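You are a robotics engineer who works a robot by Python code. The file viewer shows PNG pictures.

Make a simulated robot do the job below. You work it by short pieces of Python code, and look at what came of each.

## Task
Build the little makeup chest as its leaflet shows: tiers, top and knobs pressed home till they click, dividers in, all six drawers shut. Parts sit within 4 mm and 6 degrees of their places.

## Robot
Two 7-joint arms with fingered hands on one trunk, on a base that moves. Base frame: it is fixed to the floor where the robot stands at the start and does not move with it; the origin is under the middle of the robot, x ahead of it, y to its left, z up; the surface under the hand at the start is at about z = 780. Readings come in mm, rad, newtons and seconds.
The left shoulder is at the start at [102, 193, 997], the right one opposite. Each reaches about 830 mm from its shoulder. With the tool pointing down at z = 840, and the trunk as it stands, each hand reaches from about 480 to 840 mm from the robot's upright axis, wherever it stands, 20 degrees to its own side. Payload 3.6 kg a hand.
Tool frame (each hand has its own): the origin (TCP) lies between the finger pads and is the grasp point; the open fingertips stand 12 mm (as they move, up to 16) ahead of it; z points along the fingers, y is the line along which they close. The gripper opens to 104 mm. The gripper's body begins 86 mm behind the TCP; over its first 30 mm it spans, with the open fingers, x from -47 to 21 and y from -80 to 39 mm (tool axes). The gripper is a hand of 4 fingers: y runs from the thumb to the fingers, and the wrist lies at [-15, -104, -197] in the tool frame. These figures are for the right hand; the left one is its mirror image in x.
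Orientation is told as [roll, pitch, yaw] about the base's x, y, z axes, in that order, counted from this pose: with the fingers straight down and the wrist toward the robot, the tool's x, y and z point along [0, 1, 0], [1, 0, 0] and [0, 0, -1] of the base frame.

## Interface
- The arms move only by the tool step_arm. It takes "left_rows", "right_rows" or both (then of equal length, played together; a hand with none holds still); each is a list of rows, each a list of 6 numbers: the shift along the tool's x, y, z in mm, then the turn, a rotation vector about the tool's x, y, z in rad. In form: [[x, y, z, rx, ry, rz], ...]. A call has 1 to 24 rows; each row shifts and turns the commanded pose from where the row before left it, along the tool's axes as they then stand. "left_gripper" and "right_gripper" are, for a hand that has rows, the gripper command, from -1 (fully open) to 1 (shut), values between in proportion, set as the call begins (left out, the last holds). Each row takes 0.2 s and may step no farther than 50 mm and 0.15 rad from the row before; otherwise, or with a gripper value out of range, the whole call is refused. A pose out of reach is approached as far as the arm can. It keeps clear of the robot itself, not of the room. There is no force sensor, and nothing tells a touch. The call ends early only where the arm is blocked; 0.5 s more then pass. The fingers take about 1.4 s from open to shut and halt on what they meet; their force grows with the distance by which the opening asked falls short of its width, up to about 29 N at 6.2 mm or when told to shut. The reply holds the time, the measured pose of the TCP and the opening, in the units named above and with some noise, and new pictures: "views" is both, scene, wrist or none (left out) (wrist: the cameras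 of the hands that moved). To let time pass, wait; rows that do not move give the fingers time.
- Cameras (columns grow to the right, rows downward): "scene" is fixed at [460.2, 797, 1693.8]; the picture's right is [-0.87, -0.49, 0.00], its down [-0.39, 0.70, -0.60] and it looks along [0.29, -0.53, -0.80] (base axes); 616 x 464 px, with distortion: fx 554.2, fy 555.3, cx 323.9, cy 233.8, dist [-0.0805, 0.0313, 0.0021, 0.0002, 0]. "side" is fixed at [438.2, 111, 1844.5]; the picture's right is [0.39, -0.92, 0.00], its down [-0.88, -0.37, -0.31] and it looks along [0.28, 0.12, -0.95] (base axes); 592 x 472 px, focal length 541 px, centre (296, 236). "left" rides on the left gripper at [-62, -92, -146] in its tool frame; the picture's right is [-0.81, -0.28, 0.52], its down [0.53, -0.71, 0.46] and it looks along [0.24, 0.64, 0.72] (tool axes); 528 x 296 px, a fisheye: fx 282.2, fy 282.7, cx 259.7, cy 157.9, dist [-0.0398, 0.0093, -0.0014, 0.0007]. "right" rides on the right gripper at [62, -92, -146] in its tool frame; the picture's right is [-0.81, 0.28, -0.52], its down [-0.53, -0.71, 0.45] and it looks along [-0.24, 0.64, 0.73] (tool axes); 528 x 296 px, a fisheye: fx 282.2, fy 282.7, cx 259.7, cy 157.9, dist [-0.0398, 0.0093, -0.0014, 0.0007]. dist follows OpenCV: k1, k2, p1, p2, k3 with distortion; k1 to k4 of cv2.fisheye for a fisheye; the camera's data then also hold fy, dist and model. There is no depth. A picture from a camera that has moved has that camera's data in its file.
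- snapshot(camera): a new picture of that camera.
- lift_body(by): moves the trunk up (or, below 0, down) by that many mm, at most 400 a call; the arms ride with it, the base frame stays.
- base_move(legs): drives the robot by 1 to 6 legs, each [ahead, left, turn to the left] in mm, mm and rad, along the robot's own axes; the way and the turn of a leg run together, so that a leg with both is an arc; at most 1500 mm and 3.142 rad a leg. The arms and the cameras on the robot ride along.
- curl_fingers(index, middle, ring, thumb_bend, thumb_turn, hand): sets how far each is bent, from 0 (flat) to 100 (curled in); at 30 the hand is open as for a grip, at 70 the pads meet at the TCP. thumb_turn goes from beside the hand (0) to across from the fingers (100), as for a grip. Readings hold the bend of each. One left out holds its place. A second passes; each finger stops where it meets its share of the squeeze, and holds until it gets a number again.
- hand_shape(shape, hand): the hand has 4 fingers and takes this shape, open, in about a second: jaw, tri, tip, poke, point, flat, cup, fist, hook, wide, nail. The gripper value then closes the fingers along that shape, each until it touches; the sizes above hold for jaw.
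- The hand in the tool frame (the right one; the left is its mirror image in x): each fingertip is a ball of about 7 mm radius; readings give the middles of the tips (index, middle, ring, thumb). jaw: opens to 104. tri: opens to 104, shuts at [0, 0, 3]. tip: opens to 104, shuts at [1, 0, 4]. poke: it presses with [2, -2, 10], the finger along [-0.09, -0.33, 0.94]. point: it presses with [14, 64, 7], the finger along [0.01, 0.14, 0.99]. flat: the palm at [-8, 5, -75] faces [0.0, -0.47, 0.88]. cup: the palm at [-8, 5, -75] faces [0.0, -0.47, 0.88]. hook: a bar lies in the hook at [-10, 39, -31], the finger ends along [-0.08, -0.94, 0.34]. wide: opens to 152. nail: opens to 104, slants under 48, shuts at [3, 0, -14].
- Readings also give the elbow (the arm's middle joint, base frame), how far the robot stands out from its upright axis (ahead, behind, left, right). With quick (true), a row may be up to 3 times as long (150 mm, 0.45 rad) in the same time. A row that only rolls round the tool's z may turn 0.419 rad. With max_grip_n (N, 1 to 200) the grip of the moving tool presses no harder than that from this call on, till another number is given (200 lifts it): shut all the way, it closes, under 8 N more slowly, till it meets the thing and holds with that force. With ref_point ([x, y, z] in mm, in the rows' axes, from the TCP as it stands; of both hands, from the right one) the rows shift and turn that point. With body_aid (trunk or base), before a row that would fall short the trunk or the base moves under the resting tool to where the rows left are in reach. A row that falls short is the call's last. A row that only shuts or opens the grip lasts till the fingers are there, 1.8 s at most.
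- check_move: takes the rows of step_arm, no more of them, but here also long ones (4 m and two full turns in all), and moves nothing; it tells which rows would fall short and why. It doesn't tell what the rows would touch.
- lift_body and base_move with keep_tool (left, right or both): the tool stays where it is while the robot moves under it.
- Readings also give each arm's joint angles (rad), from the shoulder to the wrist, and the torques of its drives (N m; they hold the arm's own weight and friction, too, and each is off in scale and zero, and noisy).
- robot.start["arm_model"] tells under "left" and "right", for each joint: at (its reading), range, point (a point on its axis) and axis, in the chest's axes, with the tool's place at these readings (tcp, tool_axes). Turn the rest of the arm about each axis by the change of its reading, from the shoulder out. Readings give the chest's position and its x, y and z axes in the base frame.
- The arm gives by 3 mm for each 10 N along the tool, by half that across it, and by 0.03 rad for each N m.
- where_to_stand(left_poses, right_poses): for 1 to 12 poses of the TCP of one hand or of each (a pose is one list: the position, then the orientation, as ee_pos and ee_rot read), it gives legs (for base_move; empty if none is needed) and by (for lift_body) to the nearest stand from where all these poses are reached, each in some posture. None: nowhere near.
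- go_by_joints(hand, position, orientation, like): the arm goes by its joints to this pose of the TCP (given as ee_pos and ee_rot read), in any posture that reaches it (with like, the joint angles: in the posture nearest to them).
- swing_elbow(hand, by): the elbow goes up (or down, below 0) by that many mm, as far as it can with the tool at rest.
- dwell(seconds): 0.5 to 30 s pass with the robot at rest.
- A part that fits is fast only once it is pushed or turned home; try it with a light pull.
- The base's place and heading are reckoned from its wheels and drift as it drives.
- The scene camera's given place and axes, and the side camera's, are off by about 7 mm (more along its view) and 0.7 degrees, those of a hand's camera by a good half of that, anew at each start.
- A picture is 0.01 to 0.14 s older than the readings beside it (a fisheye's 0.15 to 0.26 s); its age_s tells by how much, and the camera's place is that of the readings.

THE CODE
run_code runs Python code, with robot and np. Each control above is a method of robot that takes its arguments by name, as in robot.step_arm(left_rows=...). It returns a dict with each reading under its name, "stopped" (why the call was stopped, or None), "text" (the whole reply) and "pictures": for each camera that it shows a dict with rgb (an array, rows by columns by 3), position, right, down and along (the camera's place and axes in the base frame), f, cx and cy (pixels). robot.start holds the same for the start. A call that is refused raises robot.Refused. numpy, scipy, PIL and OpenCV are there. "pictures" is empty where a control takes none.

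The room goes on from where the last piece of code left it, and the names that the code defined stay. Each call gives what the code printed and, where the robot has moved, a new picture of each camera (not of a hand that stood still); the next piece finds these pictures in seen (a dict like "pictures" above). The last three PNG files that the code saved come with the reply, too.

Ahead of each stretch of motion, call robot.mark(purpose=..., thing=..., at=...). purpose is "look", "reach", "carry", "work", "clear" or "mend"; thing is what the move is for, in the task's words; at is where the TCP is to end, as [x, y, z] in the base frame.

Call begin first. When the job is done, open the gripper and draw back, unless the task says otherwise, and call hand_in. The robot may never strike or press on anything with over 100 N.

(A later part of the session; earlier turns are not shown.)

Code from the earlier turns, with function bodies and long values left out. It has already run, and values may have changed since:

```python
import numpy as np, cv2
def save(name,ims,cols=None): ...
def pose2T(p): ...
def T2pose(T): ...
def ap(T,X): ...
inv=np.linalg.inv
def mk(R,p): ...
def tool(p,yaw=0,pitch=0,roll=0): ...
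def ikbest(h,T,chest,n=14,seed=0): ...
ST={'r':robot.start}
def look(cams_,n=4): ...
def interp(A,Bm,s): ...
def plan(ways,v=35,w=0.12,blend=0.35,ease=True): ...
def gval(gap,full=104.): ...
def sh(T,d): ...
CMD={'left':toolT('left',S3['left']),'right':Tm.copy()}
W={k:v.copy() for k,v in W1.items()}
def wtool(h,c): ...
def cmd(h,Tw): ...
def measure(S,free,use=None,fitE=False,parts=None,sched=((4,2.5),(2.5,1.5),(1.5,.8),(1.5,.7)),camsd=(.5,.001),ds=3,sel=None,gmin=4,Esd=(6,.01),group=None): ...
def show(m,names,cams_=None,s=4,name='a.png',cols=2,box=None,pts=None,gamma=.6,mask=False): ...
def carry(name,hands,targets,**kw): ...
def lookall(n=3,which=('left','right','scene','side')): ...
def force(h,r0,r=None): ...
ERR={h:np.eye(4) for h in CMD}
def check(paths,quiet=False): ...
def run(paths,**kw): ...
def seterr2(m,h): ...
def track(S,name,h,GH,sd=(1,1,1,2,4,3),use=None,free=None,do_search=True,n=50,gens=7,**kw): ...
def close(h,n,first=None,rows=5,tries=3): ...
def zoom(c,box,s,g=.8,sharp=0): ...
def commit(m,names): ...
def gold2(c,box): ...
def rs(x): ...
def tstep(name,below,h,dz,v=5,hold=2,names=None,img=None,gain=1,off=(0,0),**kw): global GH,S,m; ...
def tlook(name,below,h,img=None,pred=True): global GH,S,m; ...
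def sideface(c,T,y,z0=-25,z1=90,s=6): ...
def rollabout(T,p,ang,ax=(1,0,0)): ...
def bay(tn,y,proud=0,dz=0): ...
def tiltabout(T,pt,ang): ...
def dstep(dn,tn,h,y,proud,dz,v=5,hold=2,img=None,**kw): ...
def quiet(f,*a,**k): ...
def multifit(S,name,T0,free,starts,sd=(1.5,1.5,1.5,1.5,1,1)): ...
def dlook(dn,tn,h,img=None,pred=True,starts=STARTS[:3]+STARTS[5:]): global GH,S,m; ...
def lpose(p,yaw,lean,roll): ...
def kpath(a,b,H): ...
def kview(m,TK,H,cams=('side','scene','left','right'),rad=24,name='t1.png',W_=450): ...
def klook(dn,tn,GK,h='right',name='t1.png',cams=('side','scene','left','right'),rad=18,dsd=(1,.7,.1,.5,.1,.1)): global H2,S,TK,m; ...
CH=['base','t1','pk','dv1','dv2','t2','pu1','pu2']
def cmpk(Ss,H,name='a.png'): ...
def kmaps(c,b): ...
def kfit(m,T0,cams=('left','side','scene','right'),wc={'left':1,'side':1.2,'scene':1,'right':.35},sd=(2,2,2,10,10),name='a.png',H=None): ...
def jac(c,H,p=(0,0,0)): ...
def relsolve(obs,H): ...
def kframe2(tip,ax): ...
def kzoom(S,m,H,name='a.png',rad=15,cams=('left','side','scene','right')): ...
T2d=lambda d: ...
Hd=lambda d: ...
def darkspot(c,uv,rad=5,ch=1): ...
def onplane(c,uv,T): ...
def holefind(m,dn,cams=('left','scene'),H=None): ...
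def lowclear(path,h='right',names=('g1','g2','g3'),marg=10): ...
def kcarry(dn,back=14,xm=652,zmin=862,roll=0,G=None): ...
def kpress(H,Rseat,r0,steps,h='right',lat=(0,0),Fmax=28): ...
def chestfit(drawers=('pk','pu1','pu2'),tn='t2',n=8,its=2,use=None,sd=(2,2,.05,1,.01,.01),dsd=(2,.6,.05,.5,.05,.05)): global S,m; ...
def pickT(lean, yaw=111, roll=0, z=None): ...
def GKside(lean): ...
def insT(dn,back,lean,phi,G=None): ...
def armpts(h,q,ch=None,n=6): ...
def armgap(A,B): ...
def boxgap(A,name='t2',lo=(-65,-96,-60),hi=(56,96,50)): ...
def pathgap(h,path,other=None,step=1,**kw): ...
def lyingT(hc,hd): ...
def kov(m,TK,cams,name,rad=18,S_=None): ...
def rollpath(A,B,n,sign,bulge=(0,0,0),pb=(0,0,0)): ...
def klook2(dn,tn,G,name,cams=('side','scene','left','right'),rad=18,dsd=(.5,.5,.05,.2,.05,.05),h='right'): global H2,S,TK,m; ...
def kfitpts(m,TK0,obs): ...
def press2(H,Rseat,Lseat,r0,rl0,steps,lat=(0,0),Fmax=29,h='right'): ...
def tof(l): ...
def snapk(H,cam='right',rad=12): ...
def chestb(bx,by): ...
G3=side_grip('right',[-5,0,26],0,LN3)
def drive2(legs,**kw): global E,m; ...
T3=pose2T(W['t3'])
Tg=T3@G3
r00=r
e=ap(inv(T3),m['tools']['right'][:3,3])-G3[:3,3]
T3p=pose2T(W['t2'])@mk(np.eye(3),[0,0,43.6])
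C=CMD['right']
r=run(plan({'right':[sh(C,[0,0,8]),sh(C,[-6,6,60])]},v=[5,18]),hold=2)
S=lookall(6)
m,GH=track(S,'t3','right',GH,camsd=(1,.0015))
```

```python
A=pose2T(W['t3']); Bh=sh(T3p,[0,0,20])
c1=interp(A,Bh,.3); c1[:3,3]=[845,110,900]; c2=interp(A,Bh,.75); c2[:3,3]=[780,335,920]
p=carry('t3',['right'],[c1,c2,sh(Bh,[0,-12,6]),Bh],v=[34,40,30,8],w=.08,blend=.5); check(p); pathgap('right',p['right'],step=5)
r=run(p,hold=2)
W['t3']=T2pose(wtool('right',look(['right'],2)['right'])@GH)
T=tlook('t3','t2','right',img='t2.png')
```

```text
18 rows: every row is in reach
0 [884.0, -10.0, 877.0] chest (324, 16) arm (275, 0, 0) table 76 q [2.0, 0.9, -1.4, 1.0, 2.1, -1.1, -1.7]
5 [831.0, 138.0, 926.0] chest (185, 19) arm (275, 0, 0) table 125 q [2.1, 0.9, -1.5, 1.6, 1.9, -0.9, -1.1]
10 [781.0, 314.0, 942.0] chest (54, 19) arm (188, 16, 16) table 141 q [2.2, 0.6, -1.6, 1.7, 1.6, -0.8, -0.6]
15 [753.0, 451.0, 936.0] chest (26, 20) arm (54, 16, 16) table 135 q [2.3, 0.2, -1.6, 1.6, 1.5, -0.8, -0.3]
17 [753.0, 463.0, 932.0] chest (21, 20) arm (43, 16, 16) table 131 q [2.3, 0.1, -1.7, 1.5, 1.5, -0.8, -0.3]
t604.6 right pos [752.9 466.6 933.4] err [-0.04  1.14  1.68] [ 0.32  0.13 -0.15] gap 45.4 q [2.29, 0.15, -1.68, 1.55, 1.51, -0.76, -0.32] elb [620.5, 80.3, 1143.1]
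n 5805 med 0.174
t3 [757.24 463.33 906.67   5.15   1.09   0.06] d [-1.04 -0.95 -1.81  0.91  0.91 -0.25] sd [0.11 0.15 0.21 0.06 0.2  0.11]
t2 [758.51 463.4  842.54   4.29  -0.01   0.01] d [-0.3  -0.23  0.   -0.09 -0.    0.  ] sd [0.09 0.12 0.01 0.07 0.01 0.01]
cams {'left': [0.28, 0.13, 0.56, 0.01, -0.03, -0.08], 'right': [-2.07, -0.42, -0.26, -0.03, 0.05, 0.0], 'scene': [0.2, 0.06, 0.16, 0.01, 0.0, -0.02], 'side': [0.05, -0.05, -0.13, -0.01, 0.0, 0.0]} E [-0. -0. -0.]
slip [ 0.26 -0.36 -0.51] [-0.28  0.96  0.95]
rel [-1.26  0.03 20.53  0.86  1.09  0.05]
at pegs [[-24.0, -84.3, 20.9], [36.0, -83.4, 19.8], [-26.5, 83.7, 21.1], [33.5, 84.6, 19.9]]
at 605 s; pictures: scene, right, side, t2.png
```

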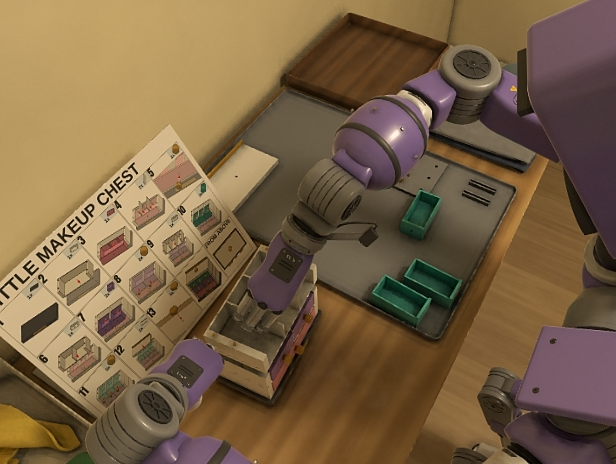

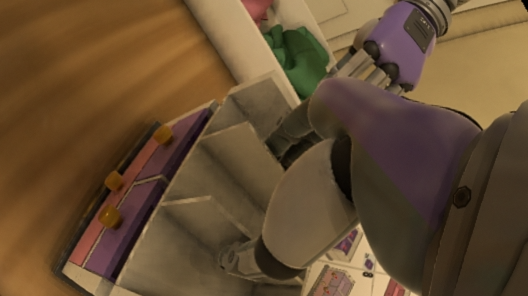

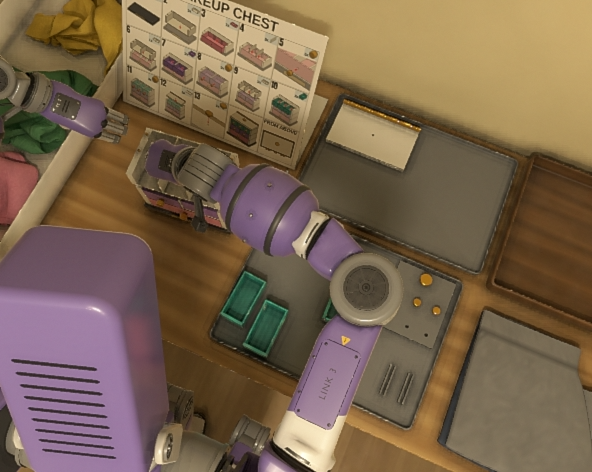

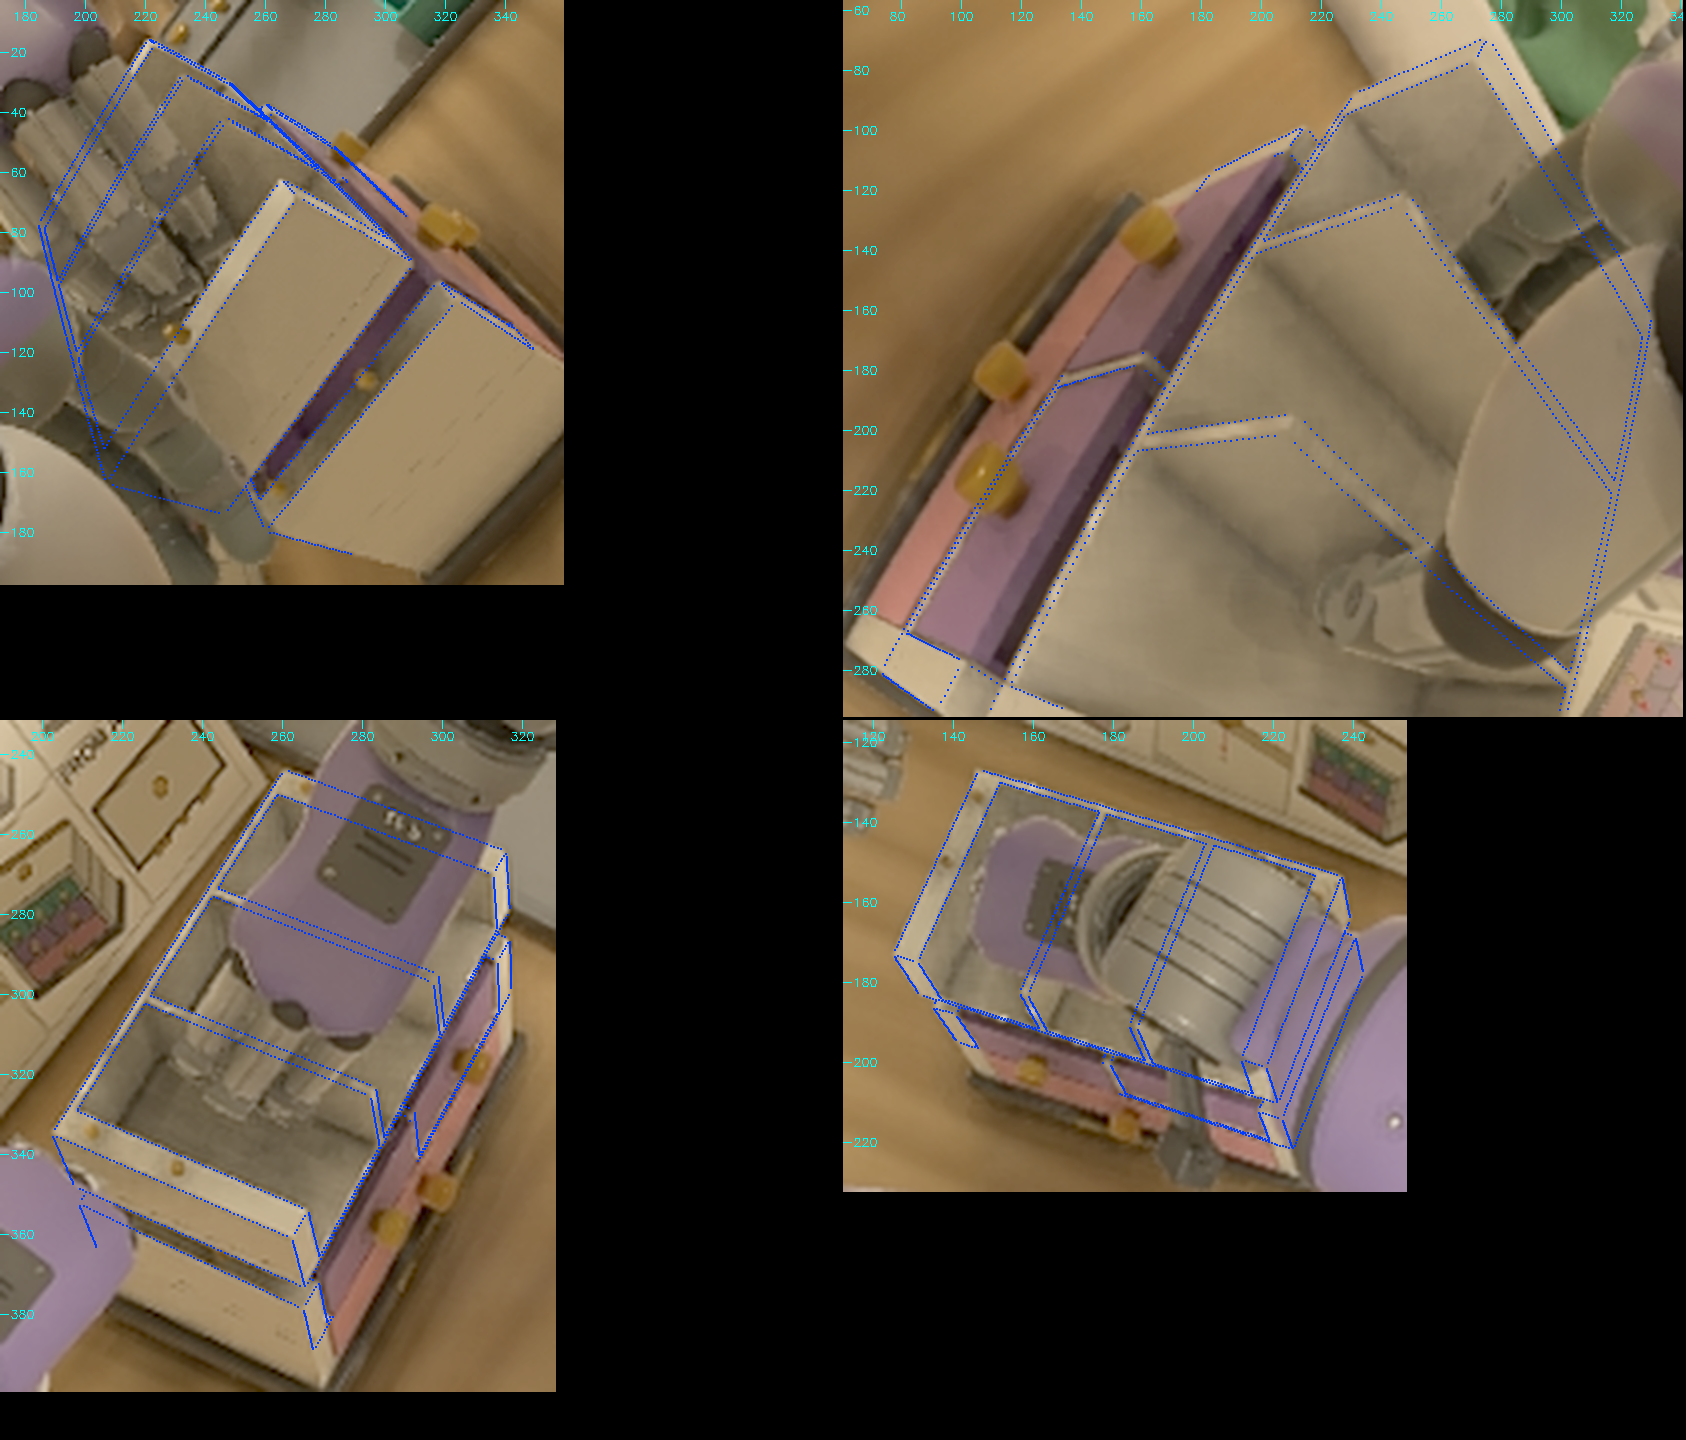

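```python
T=tstep('t3','t2','right',8,img='t1.png')
```

```text
t606.0 right pos [753.3 467.4 920.1] err [-0.42  1.82  0.99] [0.16 0.06 0.09] gap 45.4 q [2.27, 0.14, -1.7, 1.56, 1.44, -0.74, -0.27] elb [620.9, 79.5, 1133.6]
n 5610 med 0.173
t3 [758.76 463.56 893.6    3.88  -0.35   0.32] d [-1.36 -0.42 -0.66 -0.8  -0.26  0.46] sd [0.11 0.15 0.22 0.06 0.2  0.12]
t2 [758.66 463.46 842.54   4.33  -0.01   0.01] d [-0.14 -0.16  0.   -0.05  0.    0.  ] sd [0.09 0.13 0.01 0.07 0.01 0.01]
cams {'left': [0.24, 0.2, 0.67, 0.03, -0.03, -0.06], 'right': [-1.42, -0.32, -0.61, -0.03, 0.08, -0.06], 'scene': [0.18, 0.04, 0.18, 0.01, 0.0, -0.01], 'side': [0.04, -0.04, -0.08, -0.01, 0.0, -0.0]} E [-0. -0. -0.]
slip [-0.39  0.26 -0.15] [ 0.45 -0.15 -0.79]
rel [ 0.1   0.1   7.46 -0.44 -0.34  0.31]
at pegs [[-24.5, -83.7, 6.9], [35.5, -84.2, 7.2], [-23.2, 84.3, 7.8], [36.8, 83.8, 8.1]]
at 606 s; pictures: scene, right, side, t1.png
```

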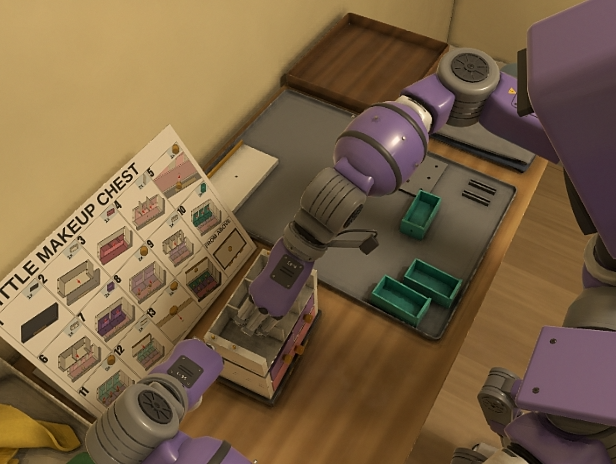

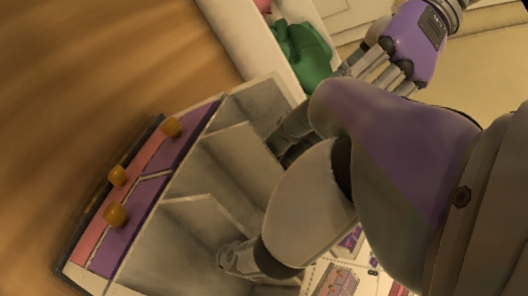

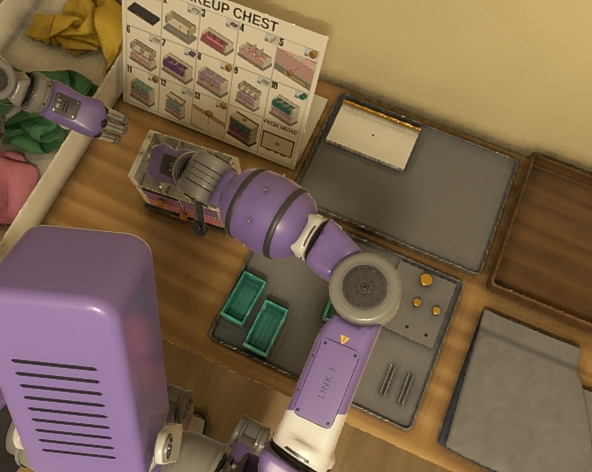

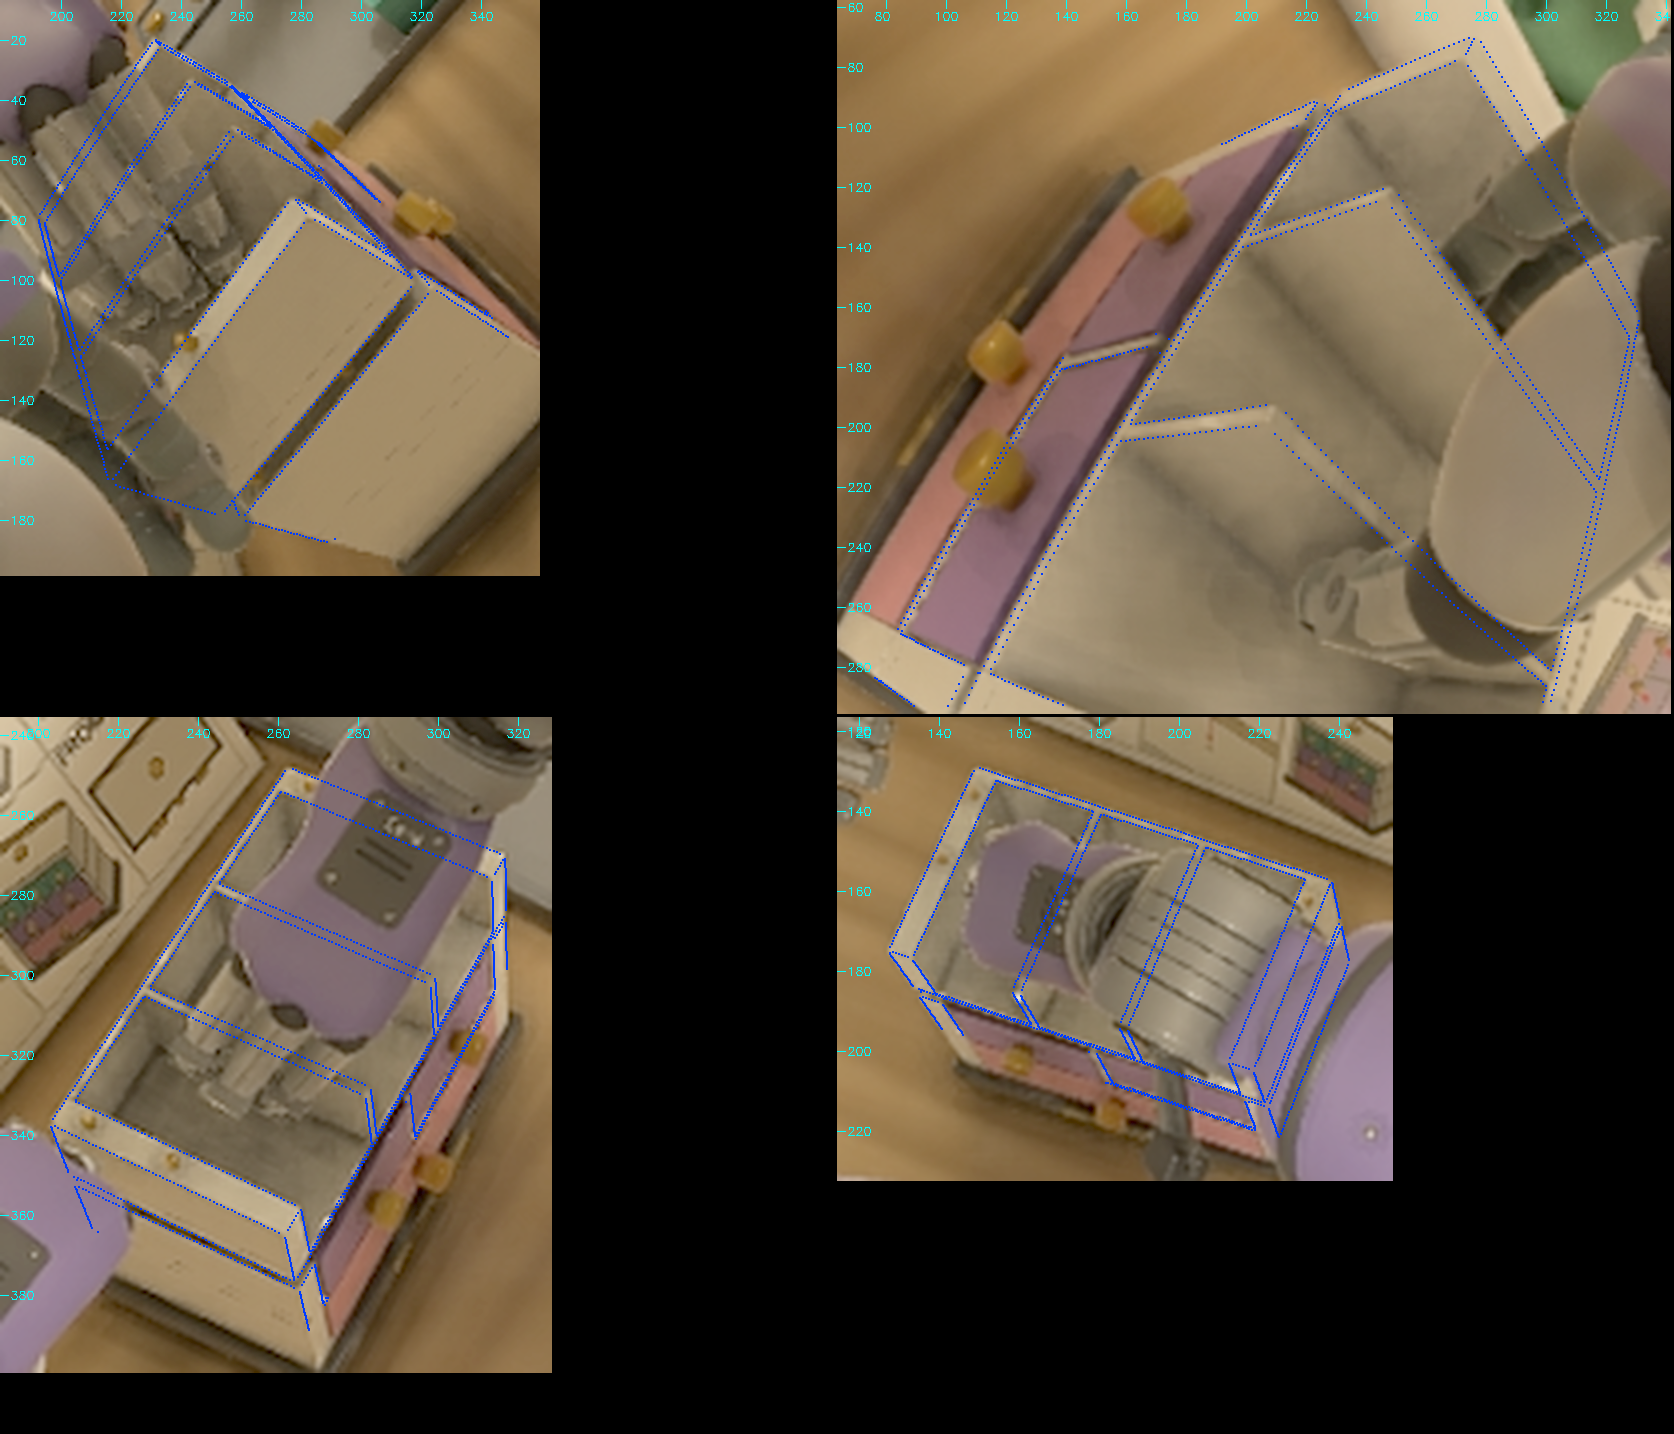

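```python
r0=ST['r']
robot.mark(purpose='work',thing='press tier 3 home on tier 2',at=(T3p@G3)[:3,3].round().tolist())
T=tstep('t3','t2','right',-1.5,v=2.2,img='t2.png'); print(force('right',r0))
```

```text
t607.7 right pos [753.1 466.3 914.1] err [-0.67  0.71  3.92] [ 0.23  0.18 -0.42] gap 45.1 q [2.26, 0.14, -1.71, 1.55, 1.44, -0.74, -0.28] elb [618.1, 81.1, 1129.9]
n 5660 med 0.178
t3 [758.78 463.07 887.87   4.17   0.22  -0.  ] d [-0.02 -0.71 -0.68  0.33 -0.06 -0.16] sd [0.11 0.16 0.22 0.07 0.2  0.12]
t2 [758.71 463.7  842.54   4.46  -0.01   0.01] d [-0.09  0.08  0.    0.09 -0.   -0.  ] sd [0.09 0.13 0.01 0.07 0.01 0.01]
cams {'left': [0.02, -0.0, 0.25, -0.0, -0.02, -0.08], 'right': [-1.47, 0.2, 0.15, -0.04, 0.08, -0.04], 'scene': [0.19, -0.03, 0.18, 0.01, 0.0, -0.01], 'side': [0.06, -0.05, -0.12, -0.0, 0.0, 0.0]} E [-0. -0.  0.]
slip [ 0.24 -0.22  0.41] [-0.17  0.03  0.35]
rel [ 0.02 -0.64  1.74 -0.29  0.22 -0.01]
at pegs [[-24.4, -84.5, 1.8], [35.6, -84.8, 1.6], [-23.6, 83.5, 1.8], [36.4, 83.2, 1.6]]
[-0.1  -0.92 -3.03]
at 608 s; pictures: scene, right, side, t2.png
```

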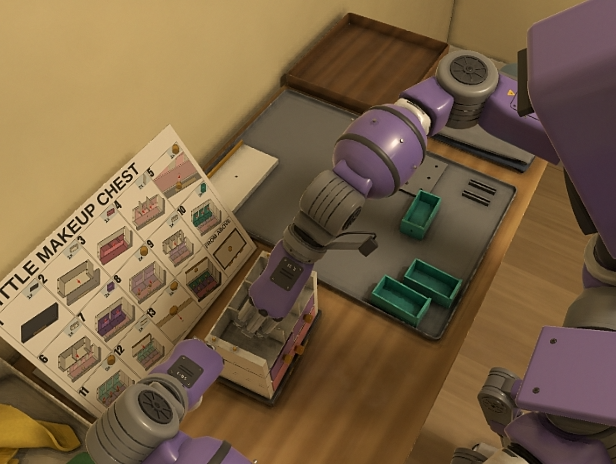

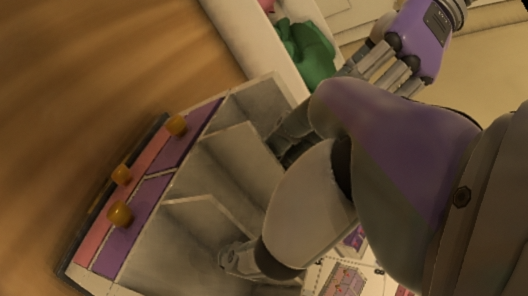

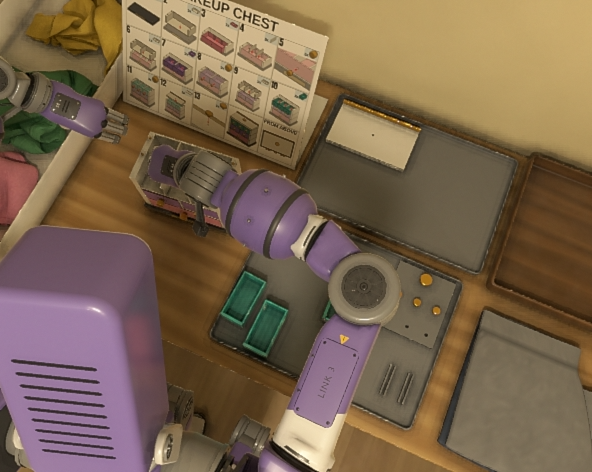

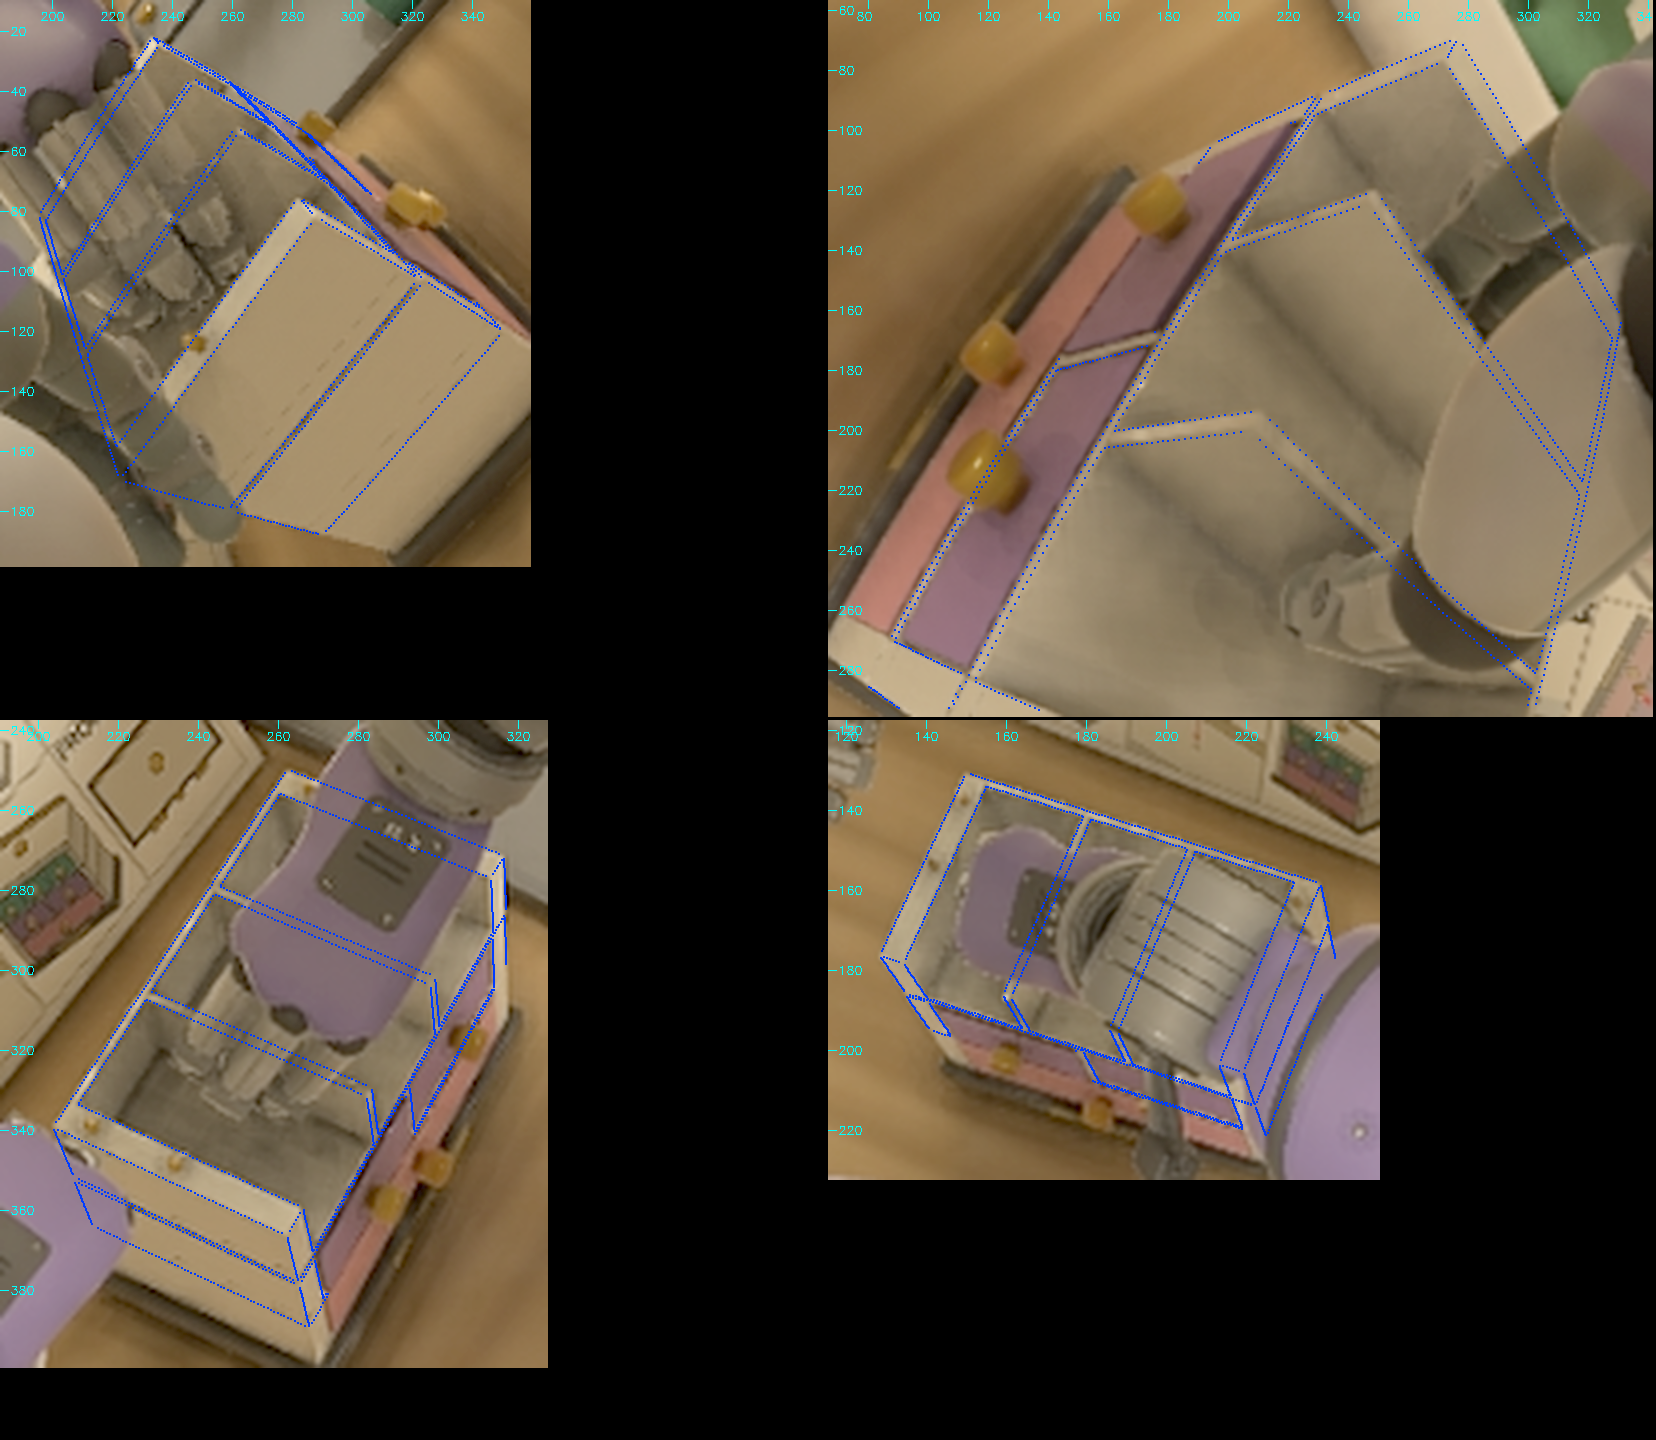

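```python
Cs=CMD['right'].copy(); S1=S
r=run(plan({'right':[sh(Cs,[0,0,-10])]},v=2.5,ease=False),hold=1); print(force('right',r0))
if force('right',r0)[2]>-21:
    r=run(plan({'right':[sh(Cs,[0,0,-13])]},v=2.5,ease=False),hold=1); print(force('right',r0))
T=tlook('t3','t2','right')
ims=[]
for S_ in(S1,S):
    ims.append(zoom(S_['left'],(240,60,370,200),4,.8,.5)); ims.append(zoom(S_['right'],(90,80,240,296),3,.8,.5))
save('a.png',ims,4)
```

```text
t608.9 right pos [753.6 466.2 911.2] err [-0.17  0.61 11.02] [ 0.58 -0.53  0.05] gap 45.4 q [2.25, 0.14, -1.71, 1.56, 1.42, -0.73, -0.27] elb [621.5, 77.2, 1130.5]
[  0.74   1.44 -20.87]
t609.9 right pos [753.5 466.4 910.9] err [-0.27  0.81 13.72] [ 0.71 -0.63  0.05] gap 45.4 q [2.27, 0.14, -1.73, 1.56, 1.43, -0.71, -0.27] elb [621.3, 81.4, 1127.2]
[  0.95   3.19 -26.39]
n 5570 med 0.183
t3 [758.37 463.65 886.46   4.13   0.49   0.42] d [-0.36  0.64  0.02 -0.34  0.97  0.07] sd [0.13 0.17 0.27 0.07 0.24 0.15]
t2 [758.67 463.73 842.54   4.48  -0.01   0.01] d [-0.14  0.1   0.    0.1  -0.   -0.  ] sd [0.09 0.14 0.01 0.07 0.01 0.01]
cams {'left': [1.09, 0.88, 0.25, -0.04, 0.09, -0.02], 'right': [-0.72, -0.52, 1.19, 0.02, 0.0, -0.07], 'scene': [0.23, -0.02, 0.24, 0.01, 0.0, -0.0], 'side': [0.05, -0.05, -0.14, -0.01, 0.0, 0.0]} E [-0.  0.  0.]
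slip [-0.21 -0.3   1.14] [ 0.09  1.01 -0.39]
rel [-0.3  -0.05  0.32 -0.35  0.5   0.41]
at pegs [[-24.8, -83.9, -0.1], [35.2, -84.3, -0.6], [-23.8, 84.1, 1.1], [36.2, 83.7, 0.6]]
at 610 s; pictures: scene, side
```

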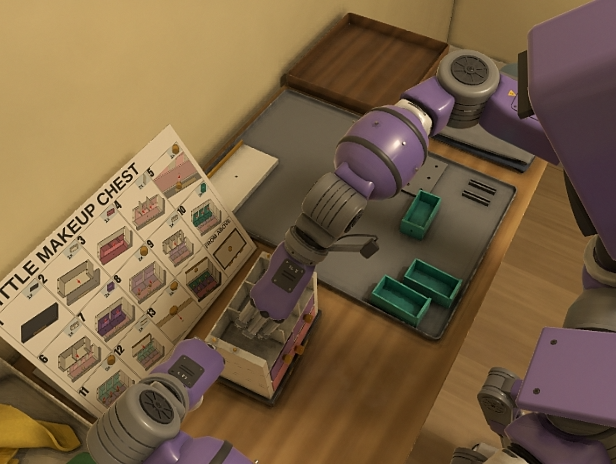

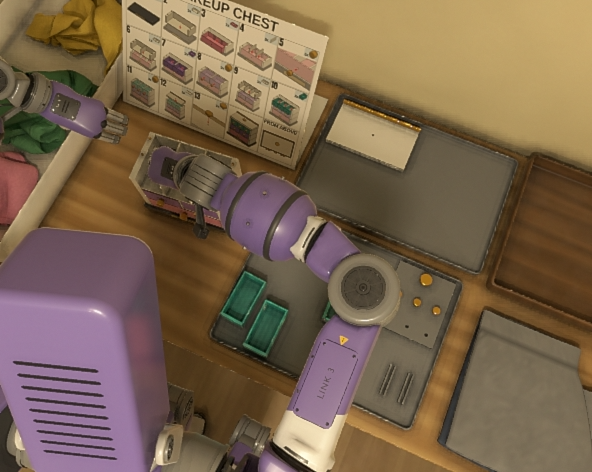

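```python
r=run(plan({'right':[sh(Cs,[0,0,0])]},v=4,ease=False),hold=0,show=False); F=force('right',r0); print(F)
dz=np.clip((4.2-F[2])/2.0,0,4)
r=run(plan({'right':[sh(Cs,[0,0,dz])]},v=1.5,ease=False),hold=1); print(dz,force('right',r0))
S1=S; T=tlook('t3','t2','right')
ims=[]
for S_ in(S1,S):
    ims.append(zoom(S_['left'],(240,60,370,200),4,.8,.5)); ims.append(zoom(S_['right'],(90,80,240,296),3,.8,.5))
save('b.png',ims,4)
```

```text
[-0.67 -0.75 -4.17]
t612.0 right pos [753.8 466.7 913.2] err [ 0.03  1.11 -0.98] [0.06 0.17 0.04] gap 45.0 q [2.28, 0.14, -1.72, 1.55, 1.46, -0.73, -0.29] elb [617.9, 82.5, 1131.6]
4.0 [ 0.11 -1.16  5.67]
n 5608 med 0.184
t3 [758.65 463.68 887.04   4.38   0.47   0.11] d [-1.14  0.34 -3.2   0.19 -0.87  0.25] sd [0.12 0.16 0.25 0.07 0.23 0.12]
t2 [758.27 463.53 842.54   4.27  -0.01   0.01] d [-0.54 -0.09 -0.   -0.1  -0.    0.  ] sd [0.09 0.14 0.01 0.07 0.01 0.01]
cams {'left': [0.48, 0.33, 0.24, 0.0, 0.07, 0.07], 'right': [-1.89, -0.58, 0.1, -0.0, 0.01, -0.03], 'scene': [0.13, -0.08, 0.13, 0.0, 0.0, -0.0], 'side': [0.06, -0.06, -0.21, -0.0, -0.0, 0.0]} E [-0.  0. -0.]
slip [ 0.23  0.52 -1.78] [ 0.25 -0.84  0.17]
rel [0.4  0.12 0.9  0.1  0.48 0.11]
at pegs [[-23.4, -83.9, 0.9], [36.5, -83.8, 0.4], [-23.8, 84.1, 1.3], [36.2, 84.2, 0.8]]
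at 612 s; pictures: scene, side
```

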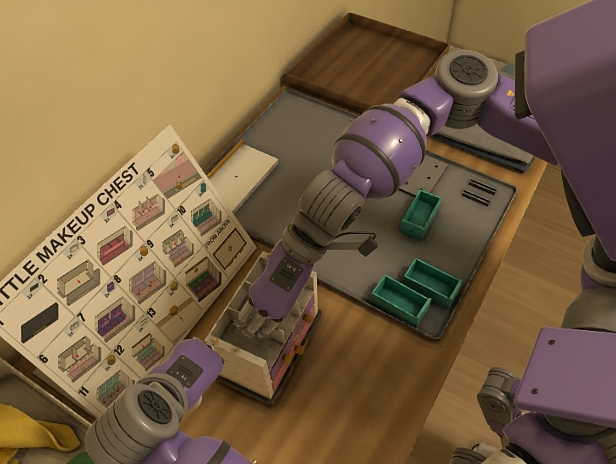

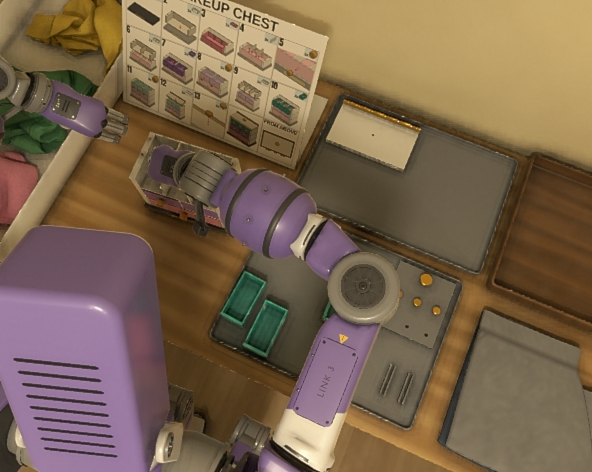

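View /workdir/runs/start0/b.png

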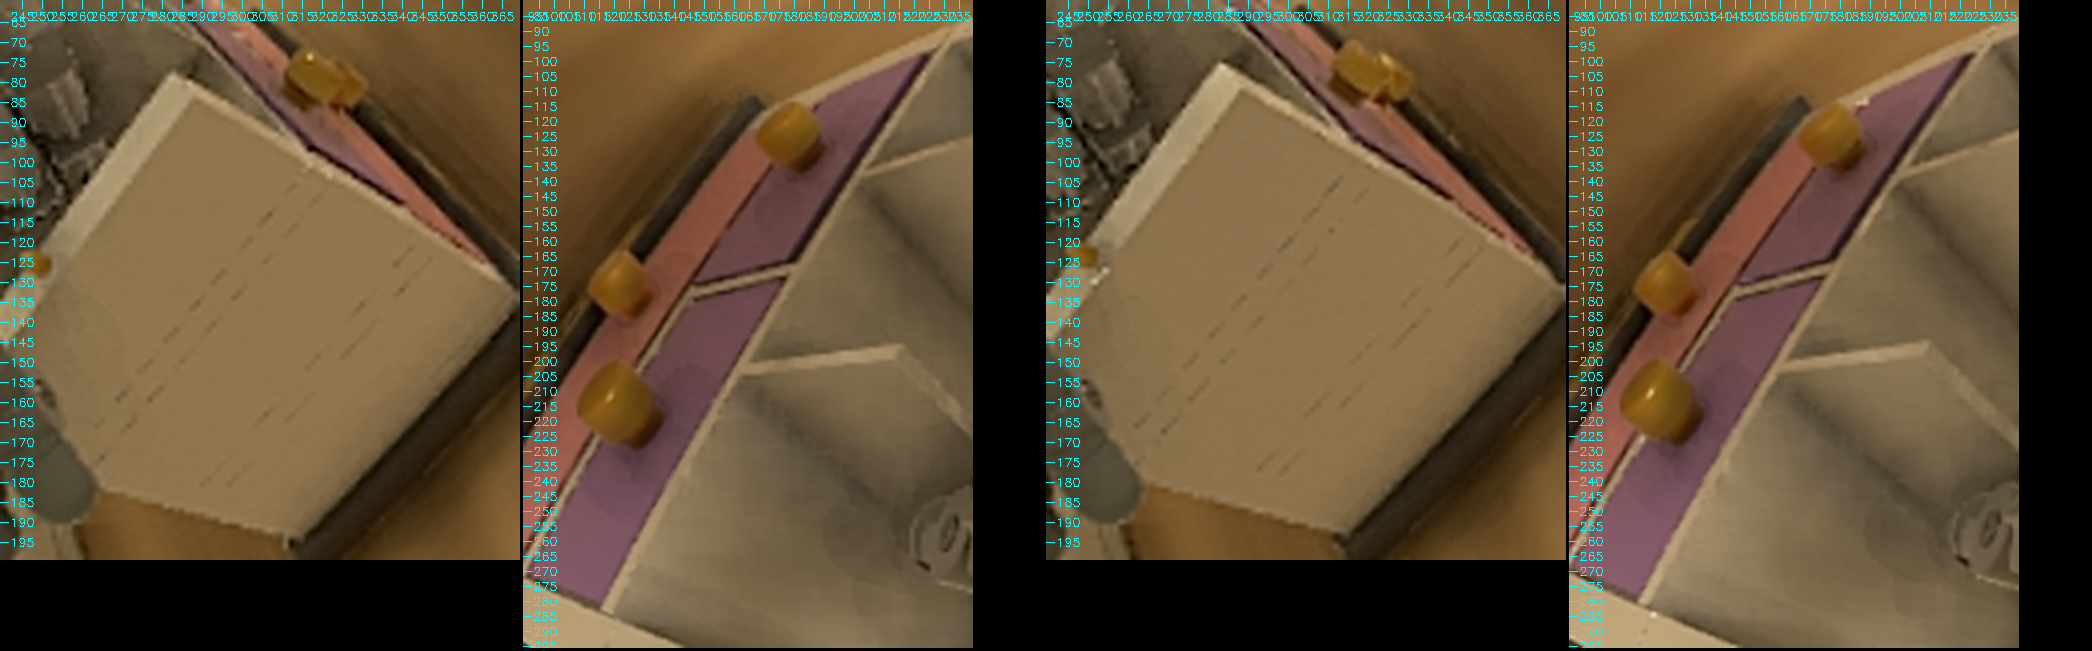

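View /workdir/runs/start0/a.png

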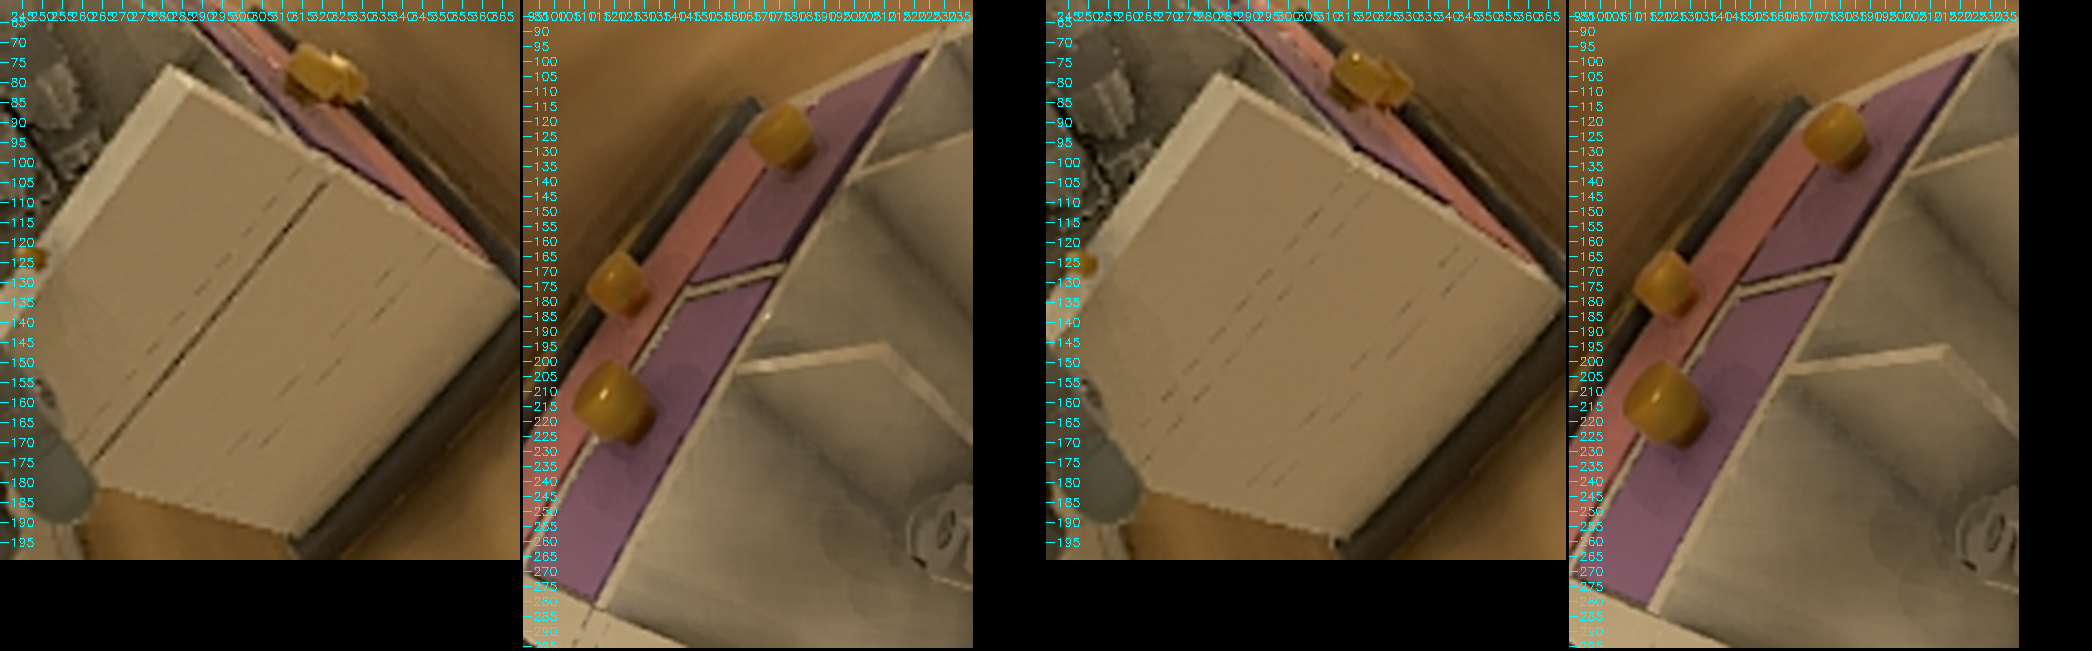

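```python
W['t3']=T2pose(pose2T(W['t2'])@mk(np.eye(3),[0,0,43.8])); CH=CH+['t3']
S=lookall(6); m=measure(S,{k:[1,1,.05,1,.05,.05] for k in('g1','g2','g3')},camsd=(1,.0015),use=['side','scene']); commit(m,['g1','g2','g3'])
GDg=tool([48.3,1,24],0)
def best(h,T,chs,n=10):
    o=ikbest(h,cmd(h,T),chs,n); return [(round(float(a),2),b.round(2).tolist(),c.round().tolist()) for a,b,c in o if (b[5]<0.3)][:1]
for st_ in((225,288),(150,300),(150,380)):
    chs=chestb(*st_); print('stand',st_)
    for g,h in(('g1','right'),('g2','right'),('g3','right'),('g3','left'),('g1','left')):
        print('  ',g,h,best(h,pose2T(W[g])@GDg,chs))
    for y,h in((-53,'right'),(0,'right'),(53,'right'),(53,'left')):
        print('   bay',y,h,best(h,bay('t3',y,27,50)@GDg,chs))
```

```text
n 3770 med 0.142
g1 [546.59 282.4  785.05  -4.97  -0.     0.  ] d [ 0.   -0.13 -0.    0.06 -0.    0.  ] sd [0.16 0.25 0.05 0.23 0.05 0.05]
g2 [510.7  217.7  785.12  -2.89  -0.01   0.01] d [-0.02  0.07  0.01 -0.06 -0.01  0.01] sd [0.16 0.26 0.05 0.23 0.05 0.05]
g3 [642.52 122.94 785.08 -89.2   -0.     0.  ] d [ 0.04 -0.17  0.   -0.12 -0.    0.  ] sd [0.35 0.37 0.05 0.33 0.05 0.05]
cams {'side': [0.04, -0.03, -0.09, -0.01, 0.0, -0.0], 'scene': [0.14, 0.03, 0.1, 0.01, 0.0, -0.01]} E [0. 0. 0.]
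stand (225, 288)
   g1 right [(0.09, [0.45, -0.31, -0.67, 2.4, -0.72, -1.81, 0.23], [294.0, 206.0, 804.0])]
   g2 right []
   g3 right [(0.03, [-1.04, 2.42, 1.31, 2.12, 1.28, -1.98, 2.97], [562.0, -91.0, 1077.0])]
   g3 left [(0.43, [1.71, 0.03, -1.36, 1.56, 1.21, -1.1, -0.13], [594.0, 462.0, 971.0])]
   g1 left [(0.08, [0.45, -0.32, -0.64, 2.42, -0.61, -1.79, 0.09], [294.0, 363.0, 805.0])]
   bay -53 right []
   bay 0 right []
   bay 53 right [(0.03, [1.91, -0.37, -1.09, 1.3, 0.5, -1.86, 1.19], [585.0, 233.0, 1043.0])]
   bay 53 left [(0.21, [1.55, 0.96, -0.6, 2.21, 0.97, -1.8, 0.92], [479.0, 726.0, 1009.0])]
stand (150, 300)
   g1 right [(0.06, [0.66, -0.34, -0.46, 2.22, -0.57, -1.78, 0.19], [284.0, 221.0, 810.0])]
   g2 right [(0.06, [0.53, -0.33, -0.3, 2.45, -0.48, -1.79, -0.04], [249.0, 214.0, 803.0])]
   g3 right [(0.03, [-1.11, 2.46, 1.42, 1.83, 1.16, -1.97, 2.7], [493.0, -68.0, 1064.0])]
   g3 left [(0.33, [1.89, -0.07, -1.49, 1.16, 1.55, -0.96, -0.42], [532.0, 443.0, 1020.0])]
   g1 left [(0.2, [1.52, 0.39, -1.29, 2.18, 0.43, -1.81, 1.35], [480.0, 584.0, 929.0])]
   bay -53 right [(0.03, [1.57, -0.37, -0.52, 1.43, -0.09, -1.89, 0.52], [487.0, 233.0, 963.0])]
   bay 0 right [(0.03, [2.9, -0.37, -2.44, 1.25, 2.09, -0.74, 1.29], [455.0, 238.0, 1275.0])]
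   bay 53 right [(0.03, [1.98, -0.37, -1.05, 1.01, 0.52, -1.66, 1.03], [513.0, 244.0, 1065.0])]
   bay 53 left [(0.28, [1.67, 0.79, -0.7, 1.91, 0.86, -1.73, 0.8], [448.0, 701.0, 1010.0])]
stand (150, 380)
   g1 right [(0.07, [0.64, -0.34, -0.19, 2.35, -0.45, -1.78, -0.05], [281.0, 293.0, 806.0])]
   g2 right []
   g3 right [(0.09, [-1.07, 2.25, 1.37, 1.87, 1.09, -1.88, 2.54], [453.0, -38.0, 1076.0])]
   g3 left []
   g1 left [(0.21, [1.67, 0.15, -1.44, 1.97, 0.49, -1.79, 1.51], [512.0, 590.0, 958.0])]
   bay -53 right [(0.03, [1.45, -0.37, -0.29, 1.65, -0.25, -1.96, 0.22], [472.0, 308.0, 933.0])]
   bay 0 right [(0.03, [1.51, -0.37, -0.44, 1.53, -0.16, -1.93, 0.42], [480.0, 311.0, 948.0])]
   bay 53 right [(0.04, [2.93, -0.29, -2.42, 1.38, 1.99, -0.71, 1.36], [457.0, 293.0, 1288.0])]
   bay 53 left [(0.21, [1.77, 0.62, -0.86, 1.91, 0.8, -1.8, 0.96], [486.0, 736.0, 1017.0])]
at 612 s; pictures: none, as the robot has not moved
```

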